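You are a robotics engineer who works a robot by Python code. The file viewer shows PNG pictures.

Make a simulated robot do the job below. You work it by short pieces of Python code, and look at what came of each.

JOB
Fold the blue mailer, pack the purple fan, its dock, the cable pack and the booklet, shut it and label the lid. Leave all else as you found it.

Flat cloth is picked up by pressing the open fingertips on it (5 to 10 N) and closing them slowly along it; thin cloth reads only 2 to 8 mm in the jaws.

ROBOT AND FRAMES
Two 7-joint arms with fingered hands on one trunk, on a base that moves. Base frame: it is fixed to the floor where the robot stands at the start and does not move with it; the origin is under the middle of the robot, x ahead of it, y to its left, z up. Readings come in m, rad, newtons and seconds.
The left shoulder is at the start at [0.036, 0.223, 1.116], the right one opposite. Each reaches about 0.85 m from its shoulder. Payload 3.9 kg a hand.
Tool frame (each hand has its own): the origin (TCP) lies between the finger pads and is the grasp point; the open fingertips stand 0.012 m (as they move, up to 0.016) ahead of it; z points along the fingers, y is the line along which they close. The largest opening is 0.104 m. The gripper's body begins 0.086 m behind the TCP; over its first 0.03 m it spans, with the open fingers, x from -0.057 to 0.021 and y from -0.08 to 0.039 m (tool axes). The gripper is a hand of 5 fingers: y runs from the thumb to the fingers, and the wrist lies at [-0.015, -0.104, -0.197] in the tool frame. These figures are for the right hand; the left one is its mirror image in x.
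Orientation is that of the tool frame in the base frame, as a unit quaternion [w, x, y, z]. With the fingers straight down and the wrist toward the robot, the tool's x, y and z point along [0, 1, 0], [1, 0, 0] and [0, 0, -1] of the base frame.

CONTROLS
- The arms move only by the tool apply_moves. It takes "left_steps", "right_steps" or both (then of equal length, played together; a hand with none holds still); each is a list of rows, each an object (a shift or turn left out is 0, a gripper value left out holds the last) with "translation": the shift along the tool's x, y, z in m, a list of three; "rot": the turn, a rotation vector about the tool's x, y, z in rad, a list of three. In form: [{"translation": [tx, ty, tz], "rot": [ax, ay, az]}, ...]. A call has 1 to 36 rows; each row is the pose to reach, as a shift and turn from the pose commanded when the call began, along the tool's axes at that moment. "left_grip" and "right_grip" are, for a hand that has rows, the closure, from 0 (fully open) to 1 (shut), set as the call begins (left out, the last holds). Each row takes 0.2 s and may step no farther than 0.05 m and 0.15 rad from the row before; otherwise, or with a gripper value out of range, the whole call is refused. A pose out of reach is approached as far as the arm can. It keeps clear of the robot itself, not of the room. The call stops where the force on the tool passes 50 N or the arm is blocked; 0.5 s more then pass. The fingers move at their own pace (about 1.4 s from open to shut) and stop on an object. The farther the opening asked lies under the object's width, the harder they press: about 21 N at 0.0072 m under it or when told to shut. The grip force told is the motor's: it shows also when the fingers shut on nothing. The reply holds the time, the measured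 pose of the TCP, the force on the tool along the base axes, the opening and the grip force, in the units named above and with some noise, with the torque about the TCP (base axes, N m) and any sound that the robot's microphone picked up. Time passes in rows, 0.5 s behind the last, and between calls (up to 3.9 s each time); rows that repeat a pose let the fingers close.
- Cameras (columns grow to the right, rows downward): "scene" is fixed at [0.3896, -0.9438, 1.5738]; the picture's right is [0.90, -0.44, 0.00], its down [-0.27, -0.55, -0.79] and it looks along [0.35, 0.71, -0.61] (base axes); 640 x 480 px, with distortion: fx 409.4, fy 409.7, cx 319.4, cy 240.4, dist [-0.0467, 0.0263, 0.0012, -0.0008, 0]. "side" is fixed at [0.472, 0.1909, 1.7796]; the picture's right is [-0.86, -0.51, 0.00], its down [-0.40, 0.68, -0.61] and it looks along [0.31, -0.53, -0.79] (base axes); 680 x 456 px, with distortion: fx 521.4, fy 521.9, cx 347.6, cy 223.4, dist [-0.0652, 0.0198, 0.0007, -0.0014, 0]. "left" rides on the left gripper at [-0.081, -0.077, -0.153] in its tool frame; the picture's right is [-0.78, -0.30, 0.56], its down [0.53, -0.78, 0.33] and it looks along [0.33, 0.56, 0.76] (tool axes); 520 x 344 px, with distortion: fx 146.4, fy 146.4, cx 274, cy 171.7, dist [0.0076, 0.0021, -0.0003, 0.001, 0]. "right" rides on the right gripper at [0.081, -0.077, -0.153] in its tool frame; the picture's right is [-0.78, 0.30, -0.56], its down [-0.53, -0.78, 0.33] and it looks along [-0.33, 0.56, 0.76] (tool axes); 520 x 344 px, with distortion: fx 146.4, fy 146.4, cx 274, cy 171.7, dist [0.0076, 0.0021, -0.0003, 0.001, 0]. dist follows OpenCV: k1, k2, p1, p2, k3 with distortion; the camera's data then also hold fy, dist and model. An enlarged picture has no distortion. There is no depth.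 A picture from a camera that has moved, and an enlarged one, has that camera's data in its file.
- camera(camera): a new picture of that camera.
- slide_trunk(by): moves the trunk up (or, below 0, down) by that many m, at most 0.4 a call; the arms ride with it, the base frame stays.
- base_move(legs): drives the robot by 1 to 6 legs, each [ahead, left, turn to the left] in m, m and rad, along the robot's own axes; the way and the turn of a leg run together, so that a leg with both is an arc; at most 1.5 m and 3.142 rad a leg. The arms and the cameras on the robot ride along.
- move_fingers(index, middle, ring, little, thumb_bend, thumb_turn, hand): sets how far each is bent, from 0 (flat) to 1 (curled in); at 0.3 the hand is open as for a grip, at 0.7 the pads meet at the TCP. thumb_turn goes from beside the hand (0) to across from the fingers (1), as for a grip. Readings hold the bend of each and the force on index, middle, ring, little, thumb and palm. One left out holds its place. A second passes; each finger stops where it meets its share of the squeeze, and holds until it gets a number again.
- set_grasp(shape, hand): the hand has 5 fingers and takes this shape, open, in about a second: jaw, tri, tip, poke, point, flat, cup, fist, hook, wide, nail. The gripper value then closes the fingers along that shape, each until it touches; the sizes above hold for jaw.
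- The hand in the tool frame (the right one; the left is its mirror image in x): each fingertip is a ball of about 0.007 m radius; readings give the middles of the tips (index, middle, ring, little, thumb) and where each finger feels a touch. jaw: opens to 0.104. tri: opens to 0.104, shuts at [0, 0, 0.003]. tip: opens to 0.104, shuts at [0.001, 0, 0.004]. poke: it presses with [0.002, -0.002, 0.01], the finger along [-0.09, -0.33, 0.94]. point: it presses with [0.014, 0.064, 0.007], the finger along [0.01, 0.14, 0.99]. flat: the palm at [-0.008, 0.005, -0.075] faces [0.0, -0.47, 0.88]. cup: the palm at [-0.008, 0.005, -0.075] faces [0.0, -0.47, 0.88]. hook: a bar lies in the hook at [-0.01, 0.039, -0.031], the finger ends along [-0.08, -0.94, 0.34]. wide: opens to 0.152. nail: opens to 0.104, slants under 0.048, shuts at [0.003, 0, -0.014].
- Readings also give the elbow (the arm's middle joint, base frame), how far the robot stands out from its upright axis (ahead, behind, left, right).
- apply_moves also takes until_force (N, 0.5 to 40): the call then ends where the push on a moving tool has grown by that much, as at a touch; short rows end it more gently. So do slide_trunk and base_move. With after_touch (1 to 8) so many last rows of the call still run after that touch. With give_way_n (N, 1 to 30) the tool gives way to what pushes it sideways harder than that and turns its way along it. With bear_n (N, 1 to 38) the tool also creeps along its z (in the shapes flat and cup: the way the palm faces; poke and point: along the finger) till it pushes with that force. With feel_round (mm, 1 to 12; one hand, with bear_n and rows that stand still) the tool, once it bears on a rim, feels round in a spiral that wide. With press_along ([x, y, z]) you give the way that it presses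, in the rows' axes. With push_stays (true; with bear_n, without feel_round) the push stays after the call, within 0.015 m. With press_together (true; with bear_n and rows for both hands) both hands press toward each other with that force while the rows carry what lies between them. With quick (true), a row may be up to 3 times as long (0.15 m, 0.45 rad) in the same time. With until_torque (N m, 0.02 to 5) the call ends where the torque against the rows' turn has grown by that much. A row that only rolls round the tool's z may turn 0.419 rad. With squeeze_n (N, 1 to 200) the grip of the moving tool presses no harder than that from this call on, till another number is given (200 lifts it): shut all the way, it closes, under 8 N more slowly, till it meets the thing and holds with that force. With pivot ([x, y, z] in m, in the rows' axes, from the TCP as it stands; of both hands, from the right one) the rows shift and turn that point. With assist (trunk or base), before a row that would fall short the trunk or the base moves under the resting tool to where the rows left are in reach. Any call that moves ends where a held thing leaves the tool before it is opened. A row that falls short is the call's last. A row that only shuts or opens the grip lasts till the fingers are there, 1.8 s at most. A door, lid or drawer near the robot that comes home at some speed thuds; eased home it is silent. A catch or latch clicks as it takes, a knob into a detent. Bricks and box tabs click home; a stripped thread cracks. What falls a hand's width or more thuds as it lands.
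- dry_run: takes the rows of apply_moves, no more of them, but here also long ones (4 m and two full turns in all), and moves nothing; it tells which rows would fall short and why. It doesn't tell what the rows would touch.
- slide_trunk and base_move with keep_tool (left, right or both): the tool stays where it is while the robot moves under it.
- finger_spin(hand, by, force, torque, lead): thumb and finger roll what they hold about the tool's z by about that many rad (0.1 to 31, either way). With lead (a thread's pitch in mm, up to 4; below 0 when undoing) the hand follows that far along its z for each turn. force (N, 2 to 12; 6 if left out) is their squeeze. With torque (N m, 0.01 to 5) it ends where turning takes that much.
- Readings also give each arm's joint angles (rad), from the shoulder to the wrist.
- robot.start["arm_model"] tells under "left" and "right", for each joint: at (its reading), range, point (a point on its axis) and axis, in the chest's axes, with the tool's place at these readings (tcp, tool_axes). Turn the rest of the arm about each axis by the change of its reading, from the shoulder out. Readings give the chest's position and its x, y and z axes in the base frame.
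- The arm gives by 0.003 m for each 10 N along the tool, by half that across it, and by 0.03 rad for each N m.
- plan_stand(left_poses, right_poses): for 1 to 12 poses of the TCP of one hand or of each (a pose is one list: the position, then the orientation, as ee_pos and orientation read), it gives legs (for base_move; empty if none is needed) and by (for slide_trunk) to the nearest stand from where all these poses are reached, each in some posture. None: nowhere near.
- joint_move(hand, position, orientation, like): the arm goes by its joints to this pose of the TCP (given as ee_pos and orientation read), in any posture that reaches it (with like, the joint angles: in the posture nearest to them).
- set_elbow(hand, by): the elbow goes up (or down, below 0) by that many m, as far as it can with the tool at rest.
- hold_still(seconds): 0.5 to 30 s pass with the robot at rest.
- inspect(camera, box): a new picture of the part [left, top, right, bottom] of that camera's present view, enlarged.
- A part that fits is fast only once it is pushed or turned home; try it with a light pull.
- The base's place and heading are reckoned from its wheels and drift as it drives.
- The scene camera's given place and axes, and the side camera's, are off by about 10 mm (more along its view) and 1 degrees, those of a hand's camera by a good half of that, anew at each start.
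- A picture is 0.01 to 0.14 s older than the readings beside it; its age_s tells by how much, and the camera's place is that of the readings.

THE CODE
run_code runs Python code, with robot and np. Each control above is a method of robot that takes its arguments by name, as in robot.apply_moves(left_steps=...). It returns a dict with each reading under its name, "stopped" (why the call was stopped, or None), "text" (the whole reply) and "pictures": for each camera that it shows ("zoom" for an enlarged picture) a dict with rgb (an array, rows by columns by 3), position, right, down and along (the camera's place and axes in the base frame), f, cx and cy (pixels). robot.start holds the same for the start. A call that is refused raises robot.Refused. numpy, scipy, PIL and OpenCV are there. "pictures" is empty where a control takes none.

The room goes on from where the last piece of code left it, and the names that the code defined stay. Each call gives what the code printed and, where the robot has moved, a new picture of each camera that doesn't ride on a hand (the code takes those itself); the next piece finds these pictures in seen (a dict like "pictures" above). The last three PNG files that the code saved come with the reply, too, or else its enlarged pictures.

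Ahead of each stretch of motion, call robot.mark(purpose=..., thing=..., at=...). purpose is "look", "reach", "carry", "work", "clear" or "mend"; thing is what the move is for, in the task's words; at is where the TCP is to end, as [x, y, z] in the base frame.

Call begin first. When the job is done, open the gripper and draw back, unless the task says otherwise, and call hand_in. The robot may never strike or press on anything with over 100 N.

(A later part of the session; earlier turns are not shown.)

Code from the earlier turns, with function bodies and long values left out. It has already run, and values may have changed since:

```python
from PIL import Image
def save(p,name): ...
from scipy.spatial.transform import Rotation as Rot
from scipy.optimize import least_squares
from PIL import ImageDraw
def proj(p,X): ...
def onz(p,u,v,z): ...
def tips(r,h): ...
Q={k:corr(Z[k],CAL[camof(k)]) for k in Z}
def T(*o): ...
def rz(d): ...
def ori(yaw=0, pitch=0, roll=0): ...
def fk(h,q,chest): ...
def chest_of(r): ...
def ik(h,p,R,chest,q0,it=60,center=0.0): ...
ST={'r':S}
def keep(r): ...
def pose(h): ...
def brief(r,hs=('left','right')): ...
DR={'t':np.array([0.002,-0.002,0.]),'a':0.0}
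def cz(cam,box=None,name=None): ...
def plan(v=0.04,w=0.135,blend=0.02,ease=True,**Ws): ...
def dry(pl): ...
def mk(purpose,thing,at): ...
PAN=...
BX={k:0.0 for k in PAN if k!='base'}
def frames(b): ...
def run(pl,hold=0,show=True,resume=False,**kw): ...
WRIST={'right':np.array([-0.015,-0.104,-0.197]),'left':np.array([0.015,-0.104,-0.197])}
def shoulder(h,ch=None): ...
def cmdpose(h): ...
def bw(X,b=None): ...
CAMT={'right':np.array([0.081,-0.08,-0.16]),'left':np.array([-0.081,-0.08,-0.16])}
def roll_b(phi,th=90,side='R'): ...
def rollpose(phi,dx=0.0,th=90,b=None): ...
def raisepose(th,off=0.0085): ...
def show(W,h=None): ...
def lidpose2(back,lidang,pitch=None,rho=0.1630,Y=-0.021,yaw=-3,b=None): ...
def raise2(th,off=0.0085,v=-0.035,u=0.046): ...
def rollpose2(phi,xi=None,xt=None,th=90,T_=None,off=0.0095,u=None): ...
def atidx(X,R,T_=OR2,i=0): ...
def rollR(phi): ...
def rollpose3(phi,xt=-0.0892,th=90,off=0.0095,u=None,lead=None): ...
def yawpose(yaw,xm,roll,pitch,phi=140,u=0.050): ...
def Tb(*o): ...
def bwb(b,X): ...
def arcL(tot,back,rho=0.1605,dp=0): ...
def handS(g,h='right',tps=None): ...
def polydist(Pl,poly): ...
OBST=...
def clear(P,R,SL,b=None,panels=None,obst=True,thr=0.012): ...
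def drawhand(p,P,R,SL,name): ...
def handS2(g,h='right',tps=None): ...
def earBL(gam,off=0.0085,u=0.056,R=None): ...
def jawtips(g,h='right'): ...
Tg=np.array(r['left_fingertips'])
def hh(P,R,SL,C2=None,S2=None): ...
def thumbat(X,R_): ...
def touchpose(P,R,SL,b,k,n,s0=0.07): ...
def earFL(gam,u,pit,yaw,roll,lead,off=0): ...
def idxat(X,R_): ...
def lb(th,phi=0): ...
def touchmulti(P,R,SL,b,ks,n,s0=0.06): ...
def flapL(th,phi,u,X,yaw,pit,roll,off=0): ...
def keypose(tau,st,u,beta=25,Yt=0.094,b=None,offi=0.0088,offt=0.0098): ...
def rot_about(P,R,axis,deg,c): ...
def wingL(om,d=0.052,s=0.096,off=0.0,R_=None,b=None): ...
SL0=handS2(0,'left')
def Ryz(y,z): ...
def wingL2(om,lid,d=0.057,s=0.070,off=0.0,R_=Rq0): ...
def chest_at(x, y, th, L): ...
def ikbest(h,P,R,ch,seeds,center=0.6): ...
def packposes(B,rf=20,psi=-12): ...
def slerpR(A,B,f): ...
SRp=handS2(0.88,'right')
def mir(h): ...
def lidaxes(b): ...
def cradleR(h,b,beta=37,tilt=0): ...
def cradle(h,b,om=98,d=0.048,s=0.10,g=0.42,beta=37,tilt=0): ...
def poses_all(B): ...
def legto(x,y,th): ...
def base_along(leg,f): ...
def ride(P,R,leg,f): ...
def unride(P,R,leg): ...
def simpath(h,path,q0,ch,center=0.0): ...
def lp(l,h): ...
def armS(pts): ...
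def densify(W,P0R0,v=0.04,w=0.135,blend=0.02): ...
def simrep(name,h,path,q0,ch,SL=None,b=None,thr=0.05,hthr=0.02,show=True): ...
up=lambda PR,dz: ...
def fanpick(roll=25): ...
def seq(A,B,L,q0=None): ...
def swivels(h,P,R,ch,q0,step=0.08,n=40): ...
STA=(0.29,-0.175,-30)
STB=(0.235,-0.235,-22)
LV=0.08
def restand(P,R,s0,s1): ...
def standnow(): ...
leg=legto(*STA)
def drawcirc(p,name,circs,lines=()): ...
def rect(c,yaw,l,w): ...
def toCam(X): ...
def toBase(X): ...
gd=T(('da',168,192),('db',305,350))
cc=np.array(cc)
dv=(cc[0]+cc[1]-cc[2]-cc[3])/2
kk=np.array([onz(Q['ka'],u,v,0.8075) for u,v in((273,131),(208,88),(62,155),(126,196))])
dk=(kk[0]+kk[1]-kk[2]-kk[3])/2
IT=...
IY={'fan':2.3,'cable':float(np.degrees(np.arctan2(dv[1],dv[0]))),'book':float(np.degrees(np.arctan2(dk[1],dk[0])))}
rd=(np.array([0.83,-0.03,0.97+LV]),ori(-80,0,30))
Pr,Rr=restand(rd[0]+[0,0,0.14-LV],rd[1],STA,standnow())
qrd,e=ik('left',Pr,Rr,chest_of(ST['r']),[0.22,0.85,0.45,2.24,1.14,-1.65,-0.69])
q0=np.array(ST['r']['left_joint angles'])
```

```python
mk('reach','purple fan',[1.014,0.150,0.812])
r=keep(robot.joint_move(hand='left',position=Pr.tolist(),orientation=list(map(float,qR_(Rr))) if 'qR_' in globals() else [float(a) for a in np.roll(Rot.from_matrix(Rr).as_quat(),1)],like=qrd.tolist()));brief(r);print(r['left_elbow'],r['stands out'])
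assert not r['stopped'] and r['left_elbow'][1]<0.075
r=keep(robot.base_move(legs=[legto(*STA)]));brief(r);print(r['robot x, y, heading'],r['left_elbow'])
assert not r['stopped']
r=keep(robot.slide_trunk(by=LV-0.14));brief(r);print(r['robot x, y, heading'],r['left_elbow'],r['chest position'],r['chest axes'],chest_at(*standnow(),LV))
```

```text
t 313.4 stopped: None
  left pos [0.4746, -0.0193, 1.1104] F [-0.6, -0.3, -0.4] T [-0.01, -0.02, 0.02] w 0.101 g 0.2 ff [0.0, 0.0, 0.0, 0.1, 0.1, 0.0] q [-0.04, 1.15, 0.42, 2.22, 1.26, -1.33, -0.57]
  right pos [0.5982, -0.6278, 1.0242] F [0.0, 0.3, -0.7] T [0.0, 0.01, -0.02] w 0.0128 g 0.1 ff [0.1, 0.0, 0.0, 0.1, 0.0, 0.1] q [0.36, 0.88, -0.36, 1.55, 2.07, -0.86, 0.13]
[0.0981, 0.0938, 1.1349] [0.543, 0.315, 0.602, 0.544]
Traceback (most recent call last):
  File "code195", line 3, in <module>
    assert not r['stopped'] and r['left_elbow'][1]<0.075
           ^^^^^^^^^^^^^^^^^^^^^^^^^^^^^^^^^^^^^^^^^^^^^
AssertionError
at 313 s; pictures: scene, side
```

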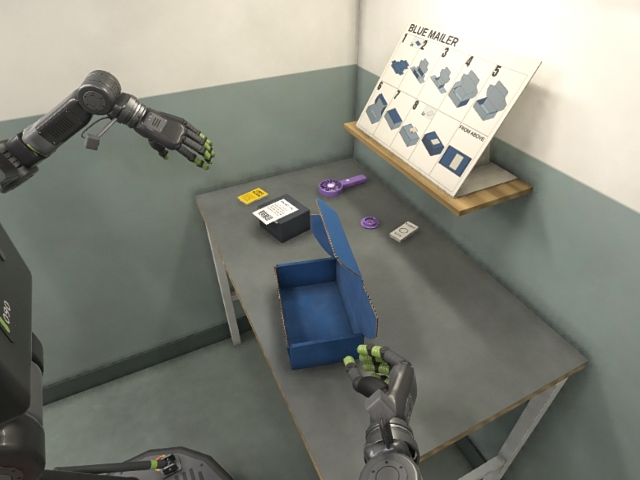

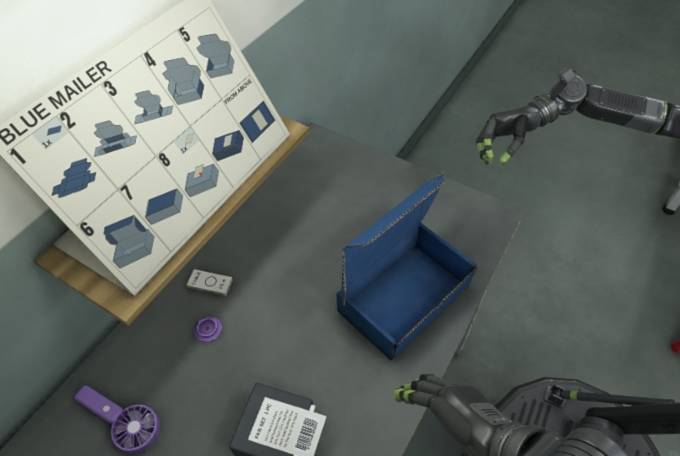

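```python
r=keep(robot.set_elbow(hand='left',by=-0.07));brief(r,('left',));print(r['left_elbow'],r['stands out'])
assert not r['stopped'] and r['left_elbow'][1]<0.075
r=keep(robot.base_move(legs=[legto(*STA)]));brief(r);print(r['robot x, y, heading'],r['left_elbow'])
assert not r['stopped']
r=keep(robot.slide_trunk(by=LV-0.14));brief(r);print(r['robot x, y, heading'],r['left_elbow'],r['chest position'],r['chest axes'],chest_at(*standnow(),LV))
```

```text
t 314.6 stopped: None
  left pos [0.4758, -0.0208, 1.1115] F [0.4, 0.9, 0.4] T [-0.02, 0.0, 0.0] w 0.101 g 0.1 ff [0.0, 0.1, 0.0, 0.1, 0.1, 0.1] q [0.21, 0.85, 0.41, 2.22, 1.13, -1.65, -0.7]
[0.1487, 0.046, 1.0582] [0.543, 0.314, 0.549, 0.544]
t 317.4 stopped: None
  left pos [0.8215, -0.0126, 1.1096] F [0.1, 0.6, -0.2] T [0.02, -0.02, -0.01] w 0.101 g 0.0 ff [0.1, 0.0, 0.0, 0.0, 0.0, 0.1] q [0.2, 0.85, 0.42, 2.22, 1.13, -1.65, -0.7]
  right pos [0.61, -0.5958, 1.0236] F [0.8, 0.7, 0.7] T [-0.05, 0.0, -0.01] w 0.0128 g 0.1 ff [0.0, 0.0, 0.0, 0.0, 0.0, 0.1] q [0.36, 0.88, -0.36, 1.55, 2.07, -0.86, 0.13]
[0.2926, -0.1723, -0.497] [0.579, 0.2155, 1.0595]
t 318.8 stopped: None
  left pos [0.8219, -0.0121, 1.051] F [-0.5, 0.2, 0.1] T [-0.02, 0.03, 0.01] w 0.101 g 0.1 ff [0.1, 0.0, 0.0, 0.1, 0.0, 0.0] q [0.03, 1.07, 0.44, 2.23, 1.24, -1.42, -0.6]
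  right pos [0.6101, -0.5957, 0.9649] F [-0.1, -0.2, -0.1] T [0.02, 0.02, -0.01] w 0.0128 g 0.0 ff [0.0, 0.1, 0.0, 0.0, 0.0, 0.1] q [0.3, 0.7, -0.09, 1.58, 1.82, -1.04, 0.23]
[0.2925, -0.1723, -0.497] [0.5603, 0.2698, 1.0536] [0.2679, -0.1579, 1.2009] [[0.8787, -0.4768, -0.0221], [0.4769, 0.879, -0.0003], [0.0196, -0.0102, 0.9998]] (array([ 0.2763, -0.1635,  1.2001]), array([[ 0.8784,  0.4768,  0.0339],
       [-0.4764,  0.879 , -0.0184],
       [-0.0386,  0.    ,  0.9993]]))
at 319 s; pictures: scene, side
```

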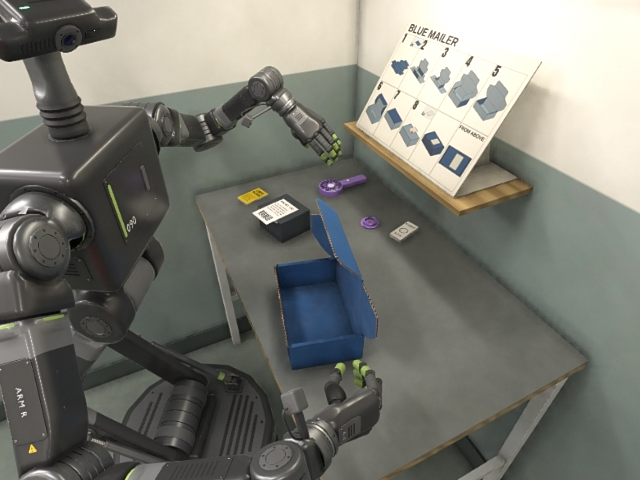

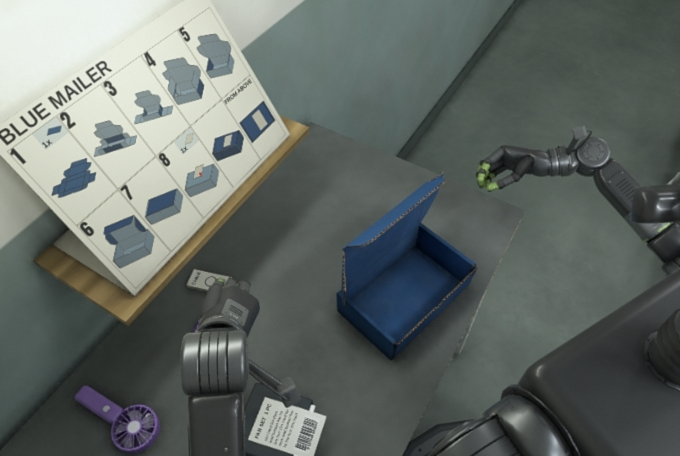

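```python
def zbox(cam,X,half=28):
    p=cz(cam,None);u,v=proj(p,X)[0];H_,W_=p['rgb'].shape[:2];hw=half*W_/H_
    u=min(max(u,hw),W_-hw);v=min(max(v,half),H_-half);return [int(u-hw),int(v-half),int(u+hw),int(v+half)]
def tipview(cam,h,half=40):
    tp=tips(ST['r'],h);p=cz(cam,zbox(cam,tp.mean(0),half));im=Image.fromarray(p['rgb'].astype(np.uint8));d=ImageDraw.Draw(im)
    for (u,v),c in zip(proj(p,tp),tp):
        q=0.0075*p['f']/((c-p['position'])@p['along']);d.ellipse([u-q,v-q,u+q,v+q],outline=(255,0,0))
    print(cam,h,proj(p,tp).round(0).tolist(),'mm/px',round(((tp[0]-p['position'])@p['along'])/p['f']*1000,2));return p,im
Q['t1'],im=tipview('scene','left');im.save('a.png')
Q['t2'],im=tipview('scene','right');im.save('b.png')
Q['t3'],im=tipview('side','right');im.save('c.png')
```

```text
scene left [[324.0, 300.0], [355.0, 275.0], [378.0, 245.0], [381.0, 190.0], [181.0, 199.0]] mm/px 0.45
scene right [[335.0, 171.0], [337.0, 220.0], [342.0, 279.0], [353.0, 342.0], [245.0, 193.0]] mm/px 0.29
side right [[322.0, 205.0], [321.0, 229.0], [331.0, 240.0], [351.0, 236.0], [373.0, 255.0]] mm/px 0.38
at 319 s; pictures: a.png, b.png, c.png
```

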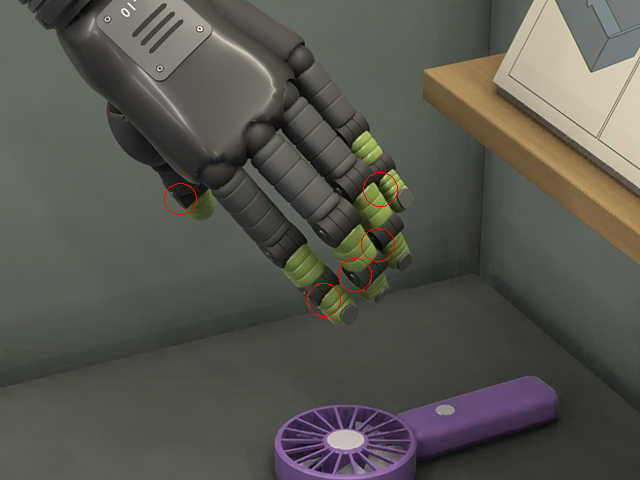

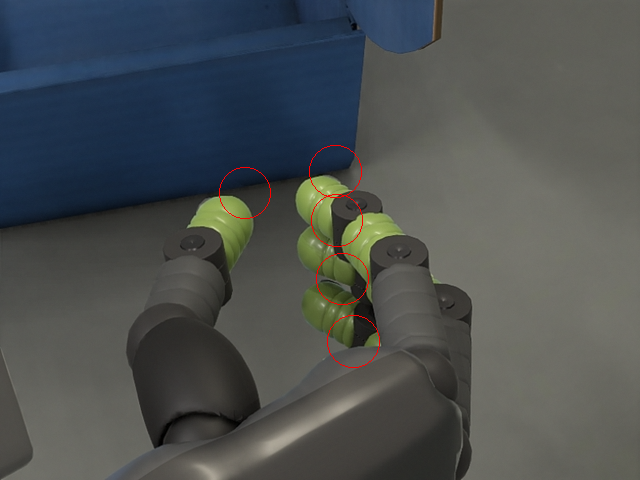

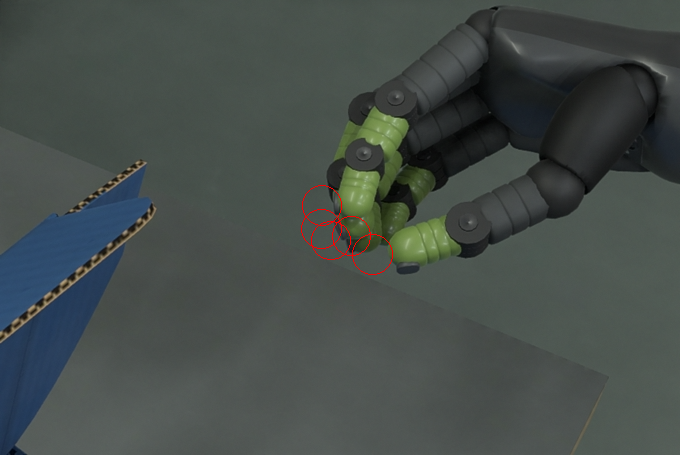

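```python
def recal(obs,fixa=False):
    # obs: (picture, reckoned point, u, v). Finds the extra turn and shift that takes camera-frame things into the reckoned frame
    c0=np.mean([o[1] for o in obs],0)*[1,1,0]
    def f(x):
        out=[]
        for p,X,u,v in obs:
            p=Q[p];Xc=rz(-x[2])@(X-c0-np.array([x[0],x[1],0])*1e-3)+c0
            out+=list((proj(p,Xc)[0]-[u,v])*((Xc-p['position'])@p['along'])/p['f']*1000)
        return np.array(out+[x[2]*(100 if fixa else 0.1)])
    s=least_squares(f,[0,0,0]);a=s.x[2];t=c0+np.array([s.x[0],s.x[1],0])*1e-3-rz(a)@c0
    print('shift at',c0.round(2),s.x.round(2),'res',s.fun.round(1));return a,t
def applyDR(a,t):
    DR['t']=rz(a)@DR['t']+t;DR['a']+=a
    c=rz(a)@np.array([BX['x'],BX['y'],0])+t;BX.update(x=float(c[0]),y=float(c[1]),yaw=BX['yaw']+a)
    for k,(c,yaw,hs) in list(OBST.items()): OBST[k]=(rz(a)@np.array(c,float)+t,yaw+a,hs)
    print('DR',DR,'box',round(BX['x'],4),round(BX['y'],4),round(BX['yaw'],2))
tl,tr=tips(ST['r'],'left'),tips(ST['r'],'right')
a_,t_=recal([('t1',tl[0],342,309),('t1',tl[4],201,205),('t1',tl[3],399,195),('t2',tr[0],321,200),('t2',tr[4],228,221),('t2',tr[1],321,250),('t3',tr[4],410,248),('t3',tr[0],356,200)])
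applyDR(a_,t_)
print({k:toBase(v).round(4) for k,v in IT.items()})
Q['t1'],im=tipview('scene','left');im.save('a.png')
Q['t3'],im=tipview('side','right');im.save('b.png')
Q['l']=cz('left',None);drawcirc(Q['l'],'c.png',[(toBase(IT['hub']),0.041),(toBase(IT['dock'])+[0,0,0.007],0.021)],[rect(toBase(IT['cable']),IY['cable']+DR['a'],0.09,0.042)])
```

```text
shift at [ 0.7  -0.38  0.  ] [4.45 9.16 1.33] res [-0.3  0.7 -0.1  0.6  0.4  2.2 -0.5  1.  -0.2  0.7 -0.2  0.9 -2.6  1.7 -1.1  1.   0.1]
DR {'t': array([-0.0022, -0.0091,  0.    ]), 'a': np.float64(1.3332740725034595)} box 0.6602 -0.3517 -14.64
{'hub': array([0.9453, 0.1622, 0.8227]), 'btn': array([1.0134, 0.1666, 0.8228]), 'dock': array([ 0.9702, -0.066 ,  0.8061]), 'cable': array([ 1.0395, -0.1531,  0.8124]), 'book': array([0.6842, 0.2395, 0.8075])}
scene left [[323.0, 305.0], [355.0, 280.0], [379.0, 250.0], [382.0, 194.0], [183.0, 200.0]] mm/px 0.45
side right [[325.0, 203.0], [324.0, 226.0], [334.0, 238.0], [354.0, 234.0], [375.0, 252.0]] mm/px 0.38
at 319 s; pictures: a.png, b.png, c.png
```

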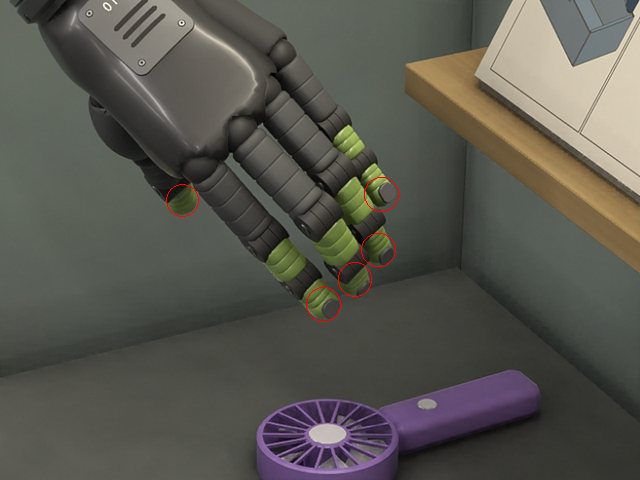

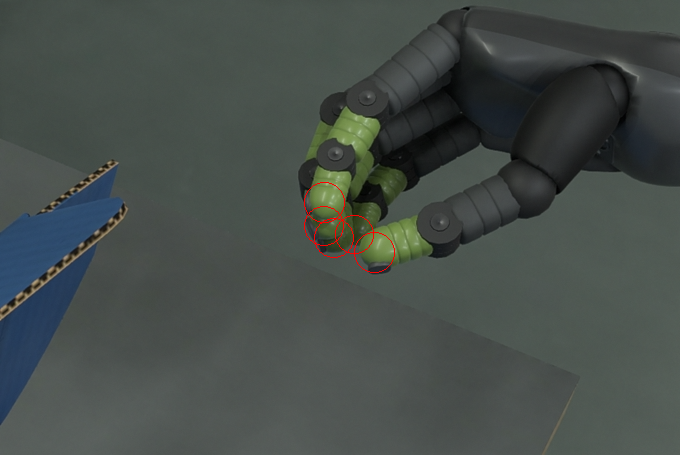

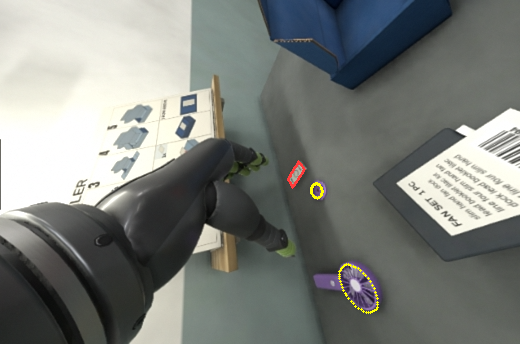

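```python
print(Tg)
def fanpick(roll=24,s=0.064,z=0.8155):
    yf=IY['fan']+DR['a'];P=toBase(IT['hub'])+rz(yf)@[s,0,0];P[2]=z;return P,ori(yf-90,0,roll)
fp=fanpick();ch=chest_of(ST['r']);SLh=handS2(0.42,'left');print(fp[0])
Wf=[(np.array([0.905,0.135,0.925]),ori(-84,0,27)),up(fp,0.035)]
pl=plan(left=Wf,v=0.04,blend=0.04)
q=simrep('toFan','left',pl['left'],ST['r']['left_joint angles'],ch,SLh,BX,thr=0.07,hthr=0.05)
q=simrep('down','left',densify([fp],Wf[-1]),q,ch,SLh,BX,thr=0.07,hthr=0.05)
print([a[2][3].round(2).tolist() for a in simpath('left',pl['left'],ST['r']['left_joint angles'],ch)])
dry({'left':pl['left']+[fp]})
```

```text
[[-0.0061  0.0331  0.004 ]
 [ 0.0117  0.0331  0.0042]
 [ 0.0269  0.033   0.0002]
 [ 0.0427  0.0358 -0.0119]
 [ 0.0002 -0.0345  0.0032]]
[1.0092 0.1663 0.8155]
  toFan 10 err 0.000 margin 0.31 j4 wd 0.32-0.60 q [ 0.6  0.9  0.1  0.7  1.4 -1.3 -1.9] el [0.64 0.2  1.05] {'wally': ('upper', 33), 'shelf': ('palm', 34), 'table': ('f0', 38)}
  down 1 err 0.000 margin 0.58 j4 wd 0.61-0.61 q [ 0.6  0.9  0.   0.6  1.4 -1.3 -2. ] el [0.65 0.19 1.04] {'wally': ('wj', 49), 'table': ('f0', 3)}
[[0.56, 0.27, 1.04], [0.54, 0.27, 1.03], [0.53, 0.27, 1.02], [0.53, 0.27, 1.01], [0.53, 0.26, 1.01], [0.54, 0.26, 1.02], [0.56, 0.25, 1.02], [0.59, 0.24, 1.03], [0.62, 0.22, 1.04], [0.64, 0.2, 1.05]]
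11 rows: every row is in reach
left fingertips at the last pose, as now bent (base frame): [[1.008, 0.109, 0.809], [1.024, 0.108, 0.815], [1.038, 0.109, 0.825], [1.044, 0.111, 0.849], [1.006, 0.225, 0.812]]
at 319 s; pictures: scene, side
```

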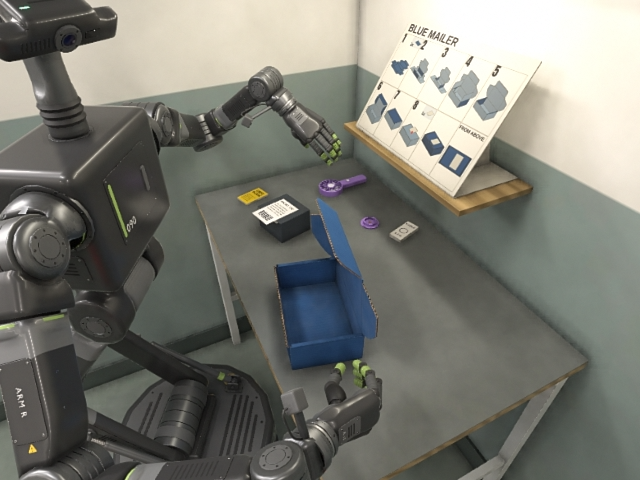

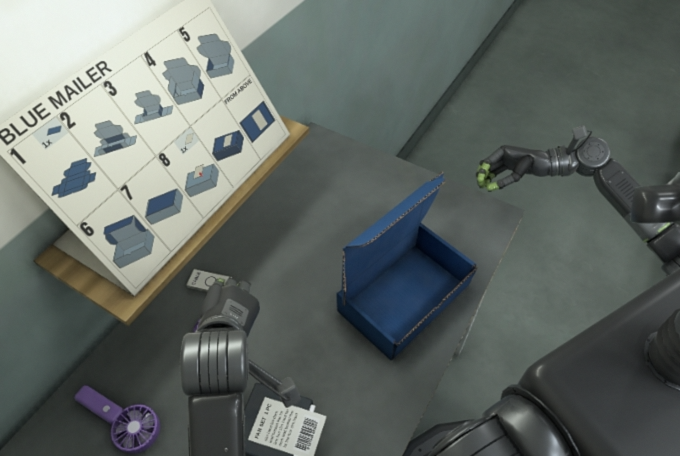

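```python
fp=fanpick(z=0.8145)
mk('reach','purple fan',fp[0])
r=run(pl,left_grip=0.42,squeeze_n=20);print(r['left_elbow'])
Q['l']=cz('left',[200,130,400,300]);hub=toBase(IT['hub']);yf=IY['fan']+DR['a']
drawcirc(Q['l'],'l.png',[(hub,0.041),(toBase(IT['btn']),0.005)],[rect(hub+rz(yf)@[0.091,0,-0.002],yf,0.104,0.0315)])
Q['t1'],im=tipview('scene','left');im.save('a.png')
Q['t3'],im=tipview('side','left',50);im.save('b.png')
```

```text
t 321.9 stopped: None
  left pos [1.0079, 0.1687, 0.846] F [0.4, -0.1, -0.7] T [0.01, 0.04, -0.01] w 0.06 g 0.1 ff [0.2, 0.0, 0.0, 0.1, 0.0, 0.0] q [0.59, 0.94, 0.08, 0.7, 1.41, -1.33, -1.94]
  right pos [0.6106, -0.5952, 0.9646] F [-0.5, -0.9, -0.7] T [-0.01, -0.01, 0.0] w 0.0128 g 0.0 ff [0.0, 0.1, 0.1, 0.1, 0.0, 0.0] q [0.3, 0.7, -0.09, 1.58, 1.82, -1.04, 0.23]
   left joints allow a turn about the tool's z of [0.349, -4.363]
  err left [-1.3  2.4 -4.5] mm [-0.1 -0.   0.2] deg
[0.6412, 0.1936, 1.0477]
scene left [[309.0, 283.0], [330.0, 264.0], [352.0, 247.0], [371.0, 217.0], [249.0, 220.0]] mm/px 0.58
side left [[411.0, 228.0], [379.0, 205.0], [350.0, 180.0], [319.0, 149.0], [269.0, 380.0]] mm/px 0.43
at 322 s; pictures: scene, side, l.png, a.png, b.png
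```

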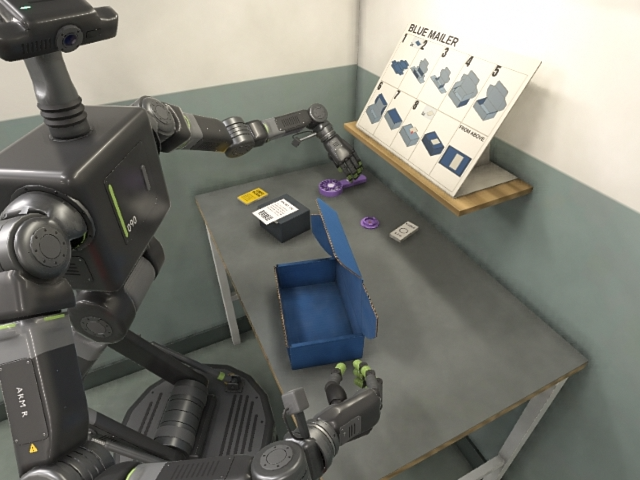

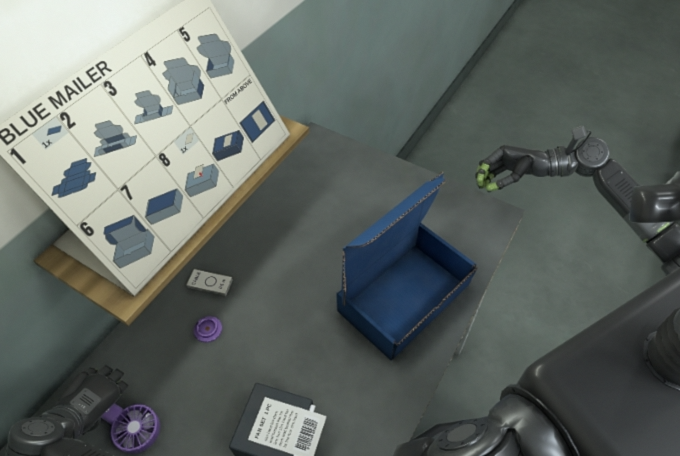

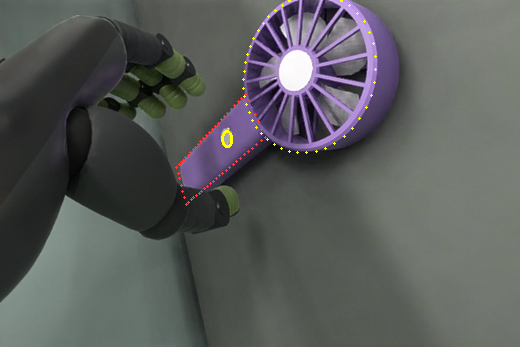

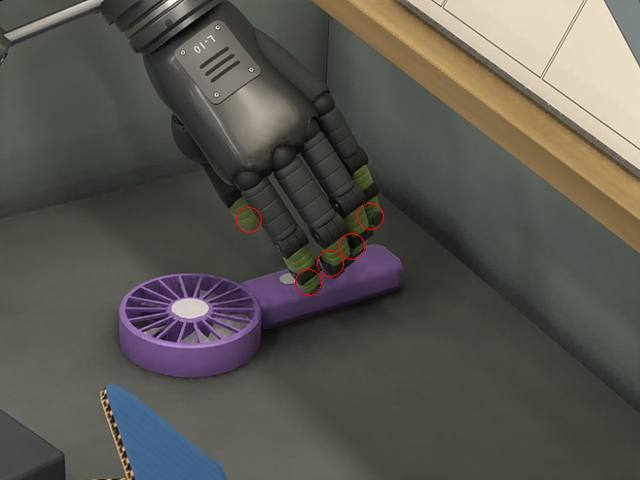

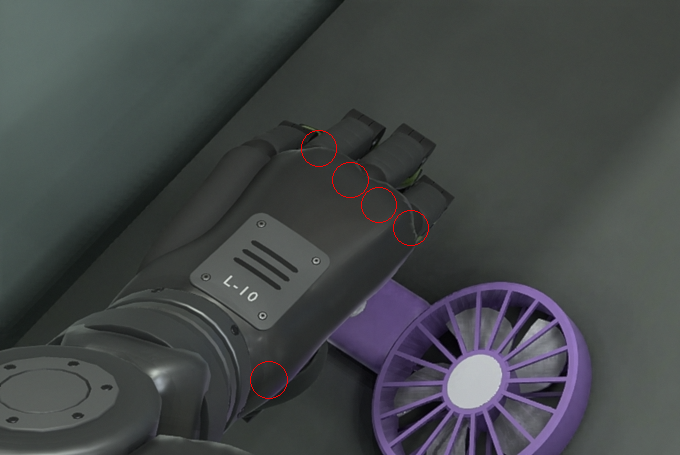

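```python
rr=robot.camera(camera='left');print(list(rr.keys())[:8],rr.get('left_ee_pos'),rr['pictures']['left']['position'],pose('left')[0]+pose('left')[1]@CAMT['left'] if isinstance(CAMT,dict) else CAMT)
print(robot.dry_run(left_steps=[{'translation':[0,0,0]}])['text']);print(tips(ST['r'],'left').round(3))
```

```text
['stopped', 'text', 'taken', 'pictures'] None [0.8677 0.236  0.9534] [0.8637 0.2394 0.959 ]
every row is in reach
left fingertips at the last pose, as now bent (base frame): [[1.007, 0.129, 0.843], [1.023, 0.13, 0.85], [1.036, 0.13, 0.859], [1.045, 0.129, 0.877], [1.007, 0.204, 0.846]]
[[1.007 0.132 0.84 ]
 [1.021 0.133 0.848]
 [1.035 0.132 0.856]
 [1.046 0.131 0.874]
 [1.007 0.207 0.843]]
at 322 s; pictures: scene, side
```

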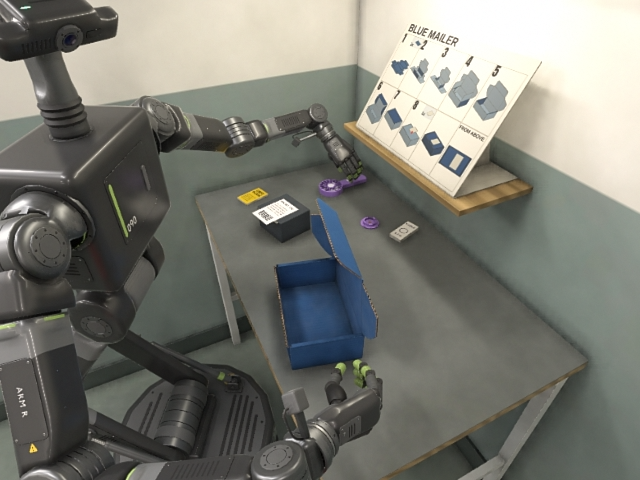

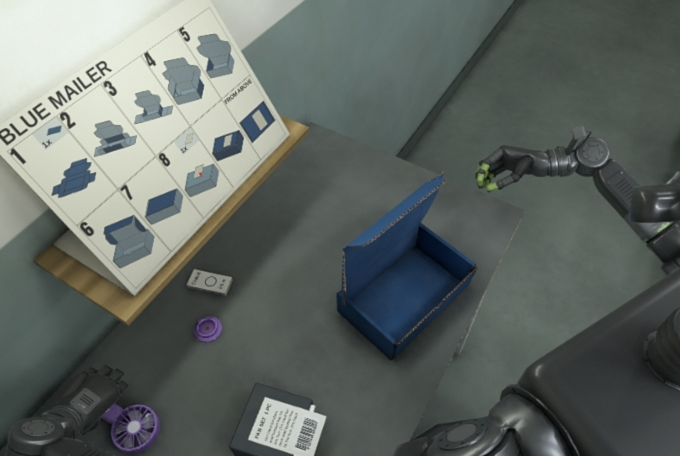

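```python
import json as _j
_cmd0=cmdpose
def cmdpose(h):
    p,R=_cmd0(h)
    try:
        t=robot.dry_run(**{h+'_steps':[{'translation':[0,0,0]}]})['text']
        tp=np.array(_j.loads([l for l in t.split('\n') if l.startswith(h+' fingertips at')][0].split(': ')[1]))
        p2=(tp-np.array(ST['r'][h+'_fingertips'])@R.T).mean(0)
        if np.linalg.norm(p2-p)<0.012: return p2,R
    except Exception as e: print('cmdpose',e)
    return p,R
print(cmdpose('left')[0].round(4))
r=run(plan(left=[fp],v=0.015))
assert not r['stopped']
def grip(h,g,n=1,**kw):
    r=keep(robot.apply_moves(**{h+'_steps':[{'translation':[0,0,0]}]*n,h+'_grip':g},**kw));brief(r,(h,));return r
r=grip('left',1.0,squeeze_n=20);print(r['left_fingertips'])
Q['l']=cz('left',[200,130,400,300],'l.png');Q['t1'],im=tipview('scene','left');im.save('a.png')
```

```text
[1.0083 0.1661 0.8487]
t 323.4 stopped: None
  left pos [1.0087, 0.1677, 0.8152] F [-0.5, 0.5, 2.2] T [-0.08, 0.04, -0.04] w 0.06 g 0.0 ff [2.3, 0.0, 0.0, 0.0, 0.1, 0.1] q [0.63, 0.9, 0.06, 0.57, 1.4, -1.3, -2.05]
  right pos [0.6103, -0.5953, 0.9646] F [0.1, 0.1, 0.1] T [0.0, 0.0, -0.02] w 0.0128 g 0.2 ff [0.0, 0.0, 0.0, 0.1, 0.0, 0.0] q [0.3, 0.7, -0.09, 1.58, 1.82, -1.04, 0.23]
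   left_touch [[-0.0089, 0.0401, 0.0124], None, None, None, None]
   left joints allow a turn about the tool's z of [0.175, -4.189]
  err left [-0.5  1.4  0.7] mm [-0.  -0.1 -0.2] deg
t 325.3 stopped: None
  left pos [1.0098, 0.1668, 0.8166] F [-0.7, -3.0, 4.2] T [-0.18, 0.0, 0.02] w 0.0302 g 0.1 ff [4.2, 0.1, 0.0, 0.1, 0.1, 0.1] q [0.64, 0.9, 0.06, 0.57, 1.4, -1.3, -2.05]
   left_mean force [-0.37, -1.51, 2.92]
   left_touch [[-0.01, 0.0268, 0.0124], None, None, None, None]
   right_mean force [0.01, 0.03, 0.09]
   left joints allow a turn about the tool's z of [0.175, -4.189]
[[-0.0056, 0.0249, 0.0049], [0.0111, 0.0223, 0.0039], [0.0271, 0.0191, 0.0005], [0.0429, 0.0125, -0.0128], [0.0, -0.024, 0.003]]
scene left [[309.0, 283.0], [329.0, 263.0], [346.0, 241.0], [354.0, 204.0], [274.0, 238.0]] mm/px 0.59
at 326 s; pictures: scene, side, l.png, a.png
```

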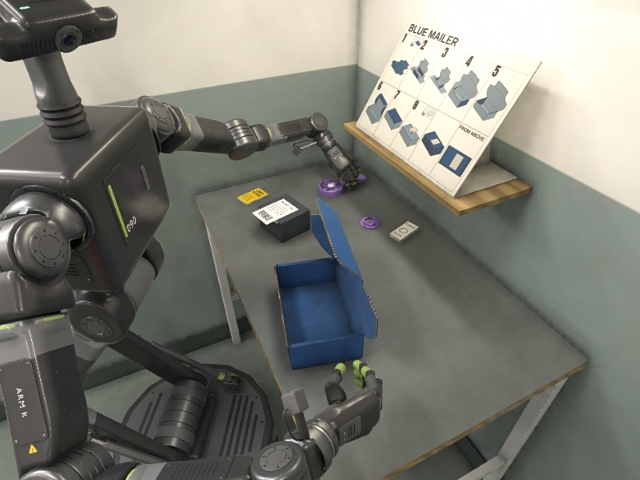

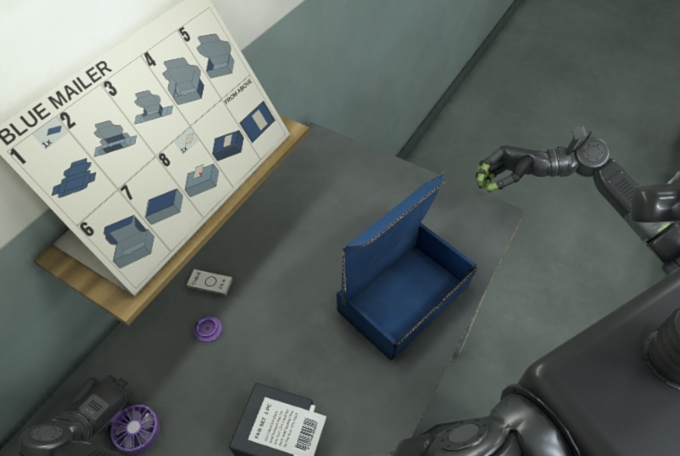

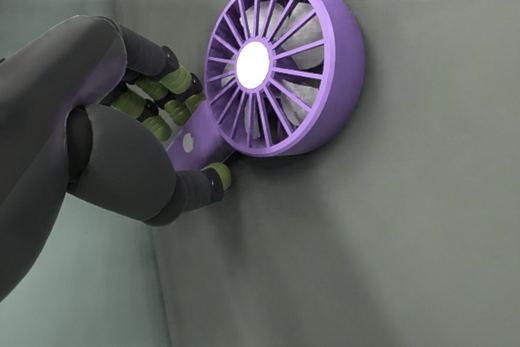

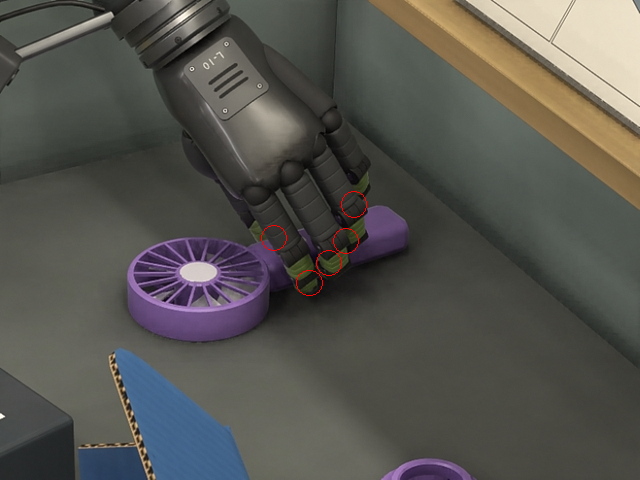

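```python
r=keep(robot.hold_still(seconds=0.5));brief(r,('left',));print(r['left_fingertips'],r['left_bend'])
```

```text
t 326.0 stopped: None
  left pos [1.0086, 0.1667, 0.8159] F [0.8, -2.3, 3.3] T [-0.15, -0.02, 0.0] w 0.0269 g 19.9 ff [13.3, 4.1, 1.4, 0.0, 14.8, 0.1] q [0.64, 0.9, 0.06, 0.57, 1.4, -1.3, -2.06]
   left_mean force [-0.01, -2.12, 3.87]
   left_touch [[-0.0073, 0.0186, 0.0069], [0.0109, 0.0152, 0.0029], [0.0264, 0.0155, 0.0041], None, [-0.0013, -0.0151, 0.0025]]
   right_mean force [-0.06, -0.2, 0.4]
[[-0.0057, 0.0215, 0.0036], [0.0116, 0.0206, 0.0041], [0.0279, 0.0186, 0.0004], [0.0423, 0.0171, -0.0116], [-0.001, -0.0203, 0.0029]] [0.59, 0.59, 0.62, 0.64, 0.6, 1.0]
at 326 s; pictures: scene, side
```

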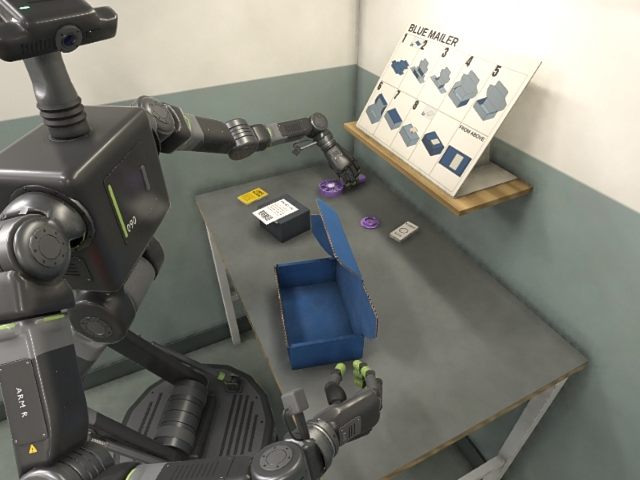

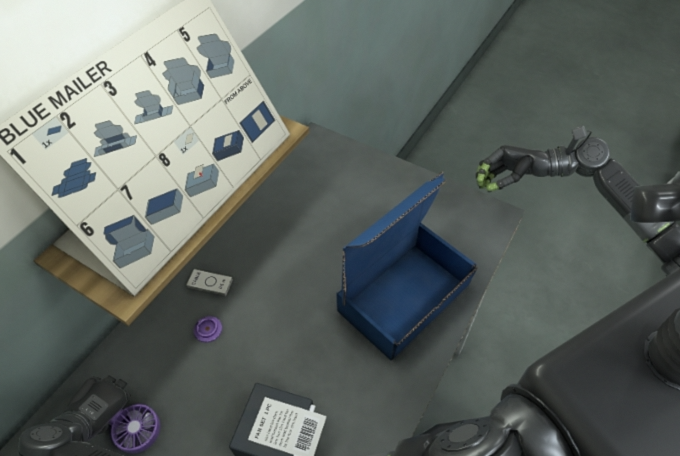

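```python
def dfan(C,Hc,psi):
    # distance of box-frame points to the fan lying with its hub at Hc, handle along Rz(psi)*(0,1)
    q=(C-[Hc[0],Hc[1],0.0015])@rz(psi)
    a=np.c_[np.hypot(q[:,0],q[:,1])-0.041,np.abs(q[:,2]-0.0115)-0.0115];d1=np.linalg.norm(np.maximum(a,0),axis=1)+np.minimum(a.max(1),0)
    a=np.abs(q-[0,0.091,0.0105])-[0.0118,0.049,0.0065];d2=np.linalg.norm(np.maximum(a,0),axis=1)+np.minimum(a.max(1),0)-0.004
    return np.minimum(d1,d2)
B0=dict(BX,x=0,y=0,z=0,yaw=0);F0=frames(B0)
def dbox(C,r_,pan=('front','back','lid','iL','iR','wL','wR','tuck')):
    return min((polydist((C-F0[k][:3,3])@F0[k][:3,:3],PAN[k][3])-r_).min() for k in pan)-0.0015
S58=handS2(0.58,'left')[0];S50=handS2(0.50,'left')[0]
def evalpack(x,show=False):
    psi,hx,hy,dx,dy,yaw,roll=x;Hc=np.array([hx,hy])/1000;D=np.array([dx,dy])/1000
    R=ori(psi,0,24);P=np.r_[Hc,0.017]+rz(psi)@[0,0.064,0];C=P+S58[:,:3]@R.T
    c1=dbox(C,S58[:,3])
    E=np.r_[Hc,0]+np.array([[0.016,0.144,0],[-0.016,0.144,0]])@rz(psi).T
    c2=min(Hc[0]-0.041+0.071,0.076-Hc[0]-0.041,Hc[1]-0.041+0.112,0.076-E[:,0].max(),0.112-E[:,1].max(),D[0]-0.029+0.071,0.112-D[1]-0.029)
    c3=dfan(np.array([[D[0],D[1],0.006]]),Hc,psi)[0]-0.029
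    R=ori(yaw,0,roll);P=np.r_[D,0.0185]-R@[-0.002,0,0.004]*[1,1,0];C=P+S50[:,:3]@R.T
    c4=dbox(C,S50[:,3]);c5=(dfan(C,Hc,psi)-S50[:,3]).min()
    if show: print(np.round(x,1),np.round(np.array([c1,c2,c3,c4,c5])*1000,1))
    return min(c1,c2,c3,c4,c5+0.002)
from scipy.optimize import minimize
for roll in(0,12,20):
    best=None
    for x0 in([-20,-5,-60,-22,55,-50],[-12,5,-62,-25,55,-75],[-20,-5,-60,-20,65,-20]):
        s=minimize(lambda x:-evalpack(np.r_[x,roll])*1000,x0,method='Nelder-Mead',options=dict(maxfev=500,initial_simplex=np.r_[[x0],x0+np.eye(6)*7]))
        evalpack(np.r_[s.x,roll],True)
```

```text
[-30.2 -20.8 -63.8 -20.4  66.6 -27.7   0. ] [ 8.4  7.2 20.5  7.6  5.2]
[-12.4   4.7 -67.4 -38.4  58.1 -63.9   0. ] [ 3.6  3.6 24.3  4.4  2. ]
[-32.2 -24.4 -63.1 -19.3  68.6 -21.    0. ] [10.1  5.6 21.   5.6  5.6]
[-17.7  -0.6 -68.  -27.   71.  -54.6  12. ] [ 3.   3.  22.5  3.   1.5]
[ -1.4  13.5 -64.5 -35.4  46.1 -96.2  12. ] [6.4 6.5 6.7 6.4 4.4]
[-33.1 -23.  -64.1 -13.5  69.6 -35.6  12. ] [ 7.7  6.9 20.3  9.4  5.1]
[-24.8 -10.9 -66.5 -18.7  71.9 -58.3  20. ] [ 4.5  4.5 20.3  4.5  2.5]
[-13.1   3.2 -62.2 -29.9  57.8 -80.7  20. ] [ 4.4  8.8 14.7  4.4  2.4]
[-32.2 -22.8 -63.8 -17.8  59.   16.   20. ] [ 8.4  7.2 16.4  7.2  5.2]
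at 326 s; pictures: none, as the robot has not moved
```

```python
Pg,Rg=pose('left');yf=IY['fan']+DR['a'];hub=toBase(IT['hub'])*[1,1,0]+[0,0,0.811]
def objS(base,pts,rad,label,P,R):
    Sx=np.c_[(np.array(pts)-P)@R,np.full(len(pts),rad)];return np.r_[base[0],Sx],np.r_[base[1],[label]*len(pts)]
th=np.linspace(0,2*np.pi,16,endpoint=False)
fpts=[hub+[0.03*np.cos(a),0.03*np.sin(a),0] for a in th]+[hub+rz(yf)@[s,w,-0.001] for s in np.linspace(0.045,0.133,7) for w in(-0.006,0.006)]
SLf=objS(handS2(0.72,'left'),fpts,0.0115,'fan',Pg,Rg)
HUBT=(hub-Pg)@Rg;FANR=Rg.T@rz(yf);print(HUBT)
STBr=tuple(toBase([STB[0],STB[1],0])[:2])+(STB[2]+DR['a'],);print(STBr,standnow())
ch=chest_of(ST['r'])
def chest_moved(ch,s0,s1): return restand(ch[0],ch[1],s0,s1)
chB=chest_moved(ch,standnow(),STBr)
c1=(np.array([0.955,0.125,0.925]),ori(-84,0,24))
Wl=[up((Pg,Rg),0.05),c1]
pl=plan(left=Wl,v=0.03,blend=0.03)
q=simrep('lift','left',pl['left'],ST['r']['left_joint angles'],ch,SLf,BX,thr=0.07,hthr=0.05)
leg=legto(*STBr);print(leg)
for f in np.linspace(0,1,4):
    b_,t_=base_along(leg,f);c_=chest_moved(ch,standnow(),(b_[0],b_[1],t_));P,R,pts,_=fk('left',q,c_);Pr_,Rr_=ride(*pose('right'),leg,f)
    print(P.round(3),pts[3].round(2),clear(P,R,SLf,BX,thr=0.07),clear(np.zeros(3),np.eye(3),armS(pts),BX,thr=0.07),Pr_.round(3),clear(Pr_,Rr_,SRp,BX,thr=0.08))
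def fanpose(Hc,psi,z=0.0):
    R=rz(BX['yaw']+90+psi)@FANR.T;return (bw([Hc[0],Hc[1],0.0015+0.0115+z])-R@HUBT,R)
fb=fanpose((-0.021,-0.062),-31);y0=BX['yaw']
Wi=[(bw([-0.035,0.27,0.13]),ori(y0-62,0,10)),(bw([-0.065,0.15,0.125]),ori(y0-52,0,12)),(fanpose((-0.035,-0.045),-31,0.10)),fanpose((-0.021,-0.062),-31,0.055),fb]
path=densify(Wi,(P,R),v=0.03)
q2=simrep('fanIn','left',path,q,chB,SLf,BX,thr=0.06,hthr=0.025)
print([round(np.linalg.norm(p_+R_@WRIST['left']-shoulder('left',chB)),2) for p_,R_ in path])
print([a[2][3].round(2).tolist() for a in simpath('left',path,q,chB)][::2])
```

```text
[-0.0599  0.0007 -0.0216]
(np.float64(0.23821518778208592), np.float64(-0.23855229562320343), np.float64(-20.66672592749654)) (0.2925, -0.1723, np.float64(-28.476002418001915))
  lift 6 err 0.000 margin 0.63 j4 wd 0.52-0.61 q [ 0.2  1.   0.3  1.4  1.5 -1.3 -1.5] el [0.58 0.25 1.04] {'wally': ('wj', 48), 'table': ('fan', 12), 'shelf': ('palm', 42)}
[-0.021836449947892227, -0.08288995478131336, 0.1362975869579065]
[0.955 0.125 0.925] [0.58 0.25 1.04] [('shelf', 'palm', 42), ('board', 'palm', 58)] [('wally', 'upper', 54)] [ 0.611 -0.596  0.964] [('wR', 'f0', 73)]
[0.922 0.134 0.925] [0.55 0.24 1.04] [('shelf', 'palm', 50)] [('wally', 'upper', 62)] [ 0.611 -0.602  0.964] [('wR', 'f0', 77)]
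[0.888 0.141 0.925] [0.51 0.23 1.04] [('disp', 'fan', 53), ('shelf', 'palm', 65)] [] [ 0.611 -0.608  0.964] []
[0.854 0.146 0.925] [0.47 0.22 1.04] [('disp', 'fan', 38), ('label', 'fan', 54)] [] [ 0.611 -0.615  0.964] []
  fanIn 22 err 0.000 margin 0.12 j4 wd 0.27-0.49 q [ 0.5  0.2 -0.9  1.8 -0.1 -1.5  0.4] el [ 0.49 -0.05  0.92] {'wL': ('fan', 18), 'oL': ('fan', 16), 'sL': ('fan', 16), 'iL': ('fan', 18), 'front': ('fan', 15), 'lid': ('f3', 12), 'back': ('fan', 12), 'eFR': ('fan', 18), 'oR': ('fan', 21), 'sR': ('fan', 19), 'iR': ('fan', 15), 'eBR': ('fan', 24), 'base': ('fan', -1), 'table': ('fan', 3)}
[np.float64(0.49), np.float64(0.47), np.float64(0.45), np.float64(0.43), np.float64(0.41), np.float64(0.39), np.float64(0.37), np.float64(0.36), np.float64(0.34), np.float64(0.32), np.float64(0.3), np.float64(0.28), np.float64(0.27), np.float64(0.27), np.float64(0.28), np.float64(0.29), np.float64(0.32), np.float64(0.34), np.float64(0.37), np.float64(0.39), np.float64(0.41), np.float64(0.42)]
[[0.46, 0.22, 1.03], [0.45, 0.22, 1.02], [0.44, 0.22, 1.02], [0.44, 0.21, 1.01], [0.45, 0.2, 1.0], [0.46, 0.18, 0.99], [0.47, 0.14, 0.96], [0.5, 0.07, 0.94], [0.51, -0.0, 0.93], [0.52, -0.06, 0.93], [0.5, -0.06, 0.92]]
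at 326 s; pictures: none, as the robot has not moved
```

```python
mk('carry','purple fan',fb[0])
r=run(pl);print(r['left_elbow'])
assert not r['stopped']
P,R=pose('left');hb=P+R@HUBT;RF=R@FANR
def fanring(P,R): 
    hb=P+R@HUBT;RF=R@FANR;return [[hb+RF@[0.041*np.cos(a),0.041*np.sin(a),0.0115] for a in np.linspace(0,2*np.pi,24,endpoint=False)],[hb+RF@[s,w,0.009] for s,w in((0.04,0.0157),(0.143,0.0157),(0.143,-0.0157),(0.04,-0.0157))]]
Q['l']=cz('left',[200,110,400,280]);drawcirc(Q['l'],'l.png',[],fanring(P,R))
Q['a']=cz('scene',zbox('scene',P,45));drawcirc(Q['a'],'a.png',[],fanring(P,R))
```

```text
t 328.4 stopped: None
  left pos [0.9567, 0.1262, 0.9243] F [0.3, 0.4, -1.1] T [-0.01, -0.02, -0.01] w 0.0234 g 19.9 ff [12.0, 4.8, 3.6, 0.0, 19.0, 0.0] q [0.21, 1.01, 0.3, 1.33, 1.44, -1.35, -1.47]
  right pos [0.6097, -0.5949, 0.9648] F [-0.2, 0.0, -0.3] T [0.01, 0.0, 0.0] w 0.0128 g 0.1 ff [0.0, 0.1, 0.0, 0.0, 0.0, 0.0] q [0.3, 0.7, -0.09, 1.58, 1.82, -1.04, 0.23]
   left_touch [[-0.0062, 0.0161, 0.0042], [0.0106, 0.0158, 0.0038], [0.0261, 0.0153, 0.0065], None, [-0.0009, -0.0163, 0.0029]]
   left joints allow a turn about the tool's z of [1.92, -5.236]
  err left [ 1.7  1.2 -0.7] mm [ 0.2  0.3 -0.3] deg
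[0.5869, 0.2422, 1.0402]
at 328 s; pictures: scene, side, l.png, a.png
```

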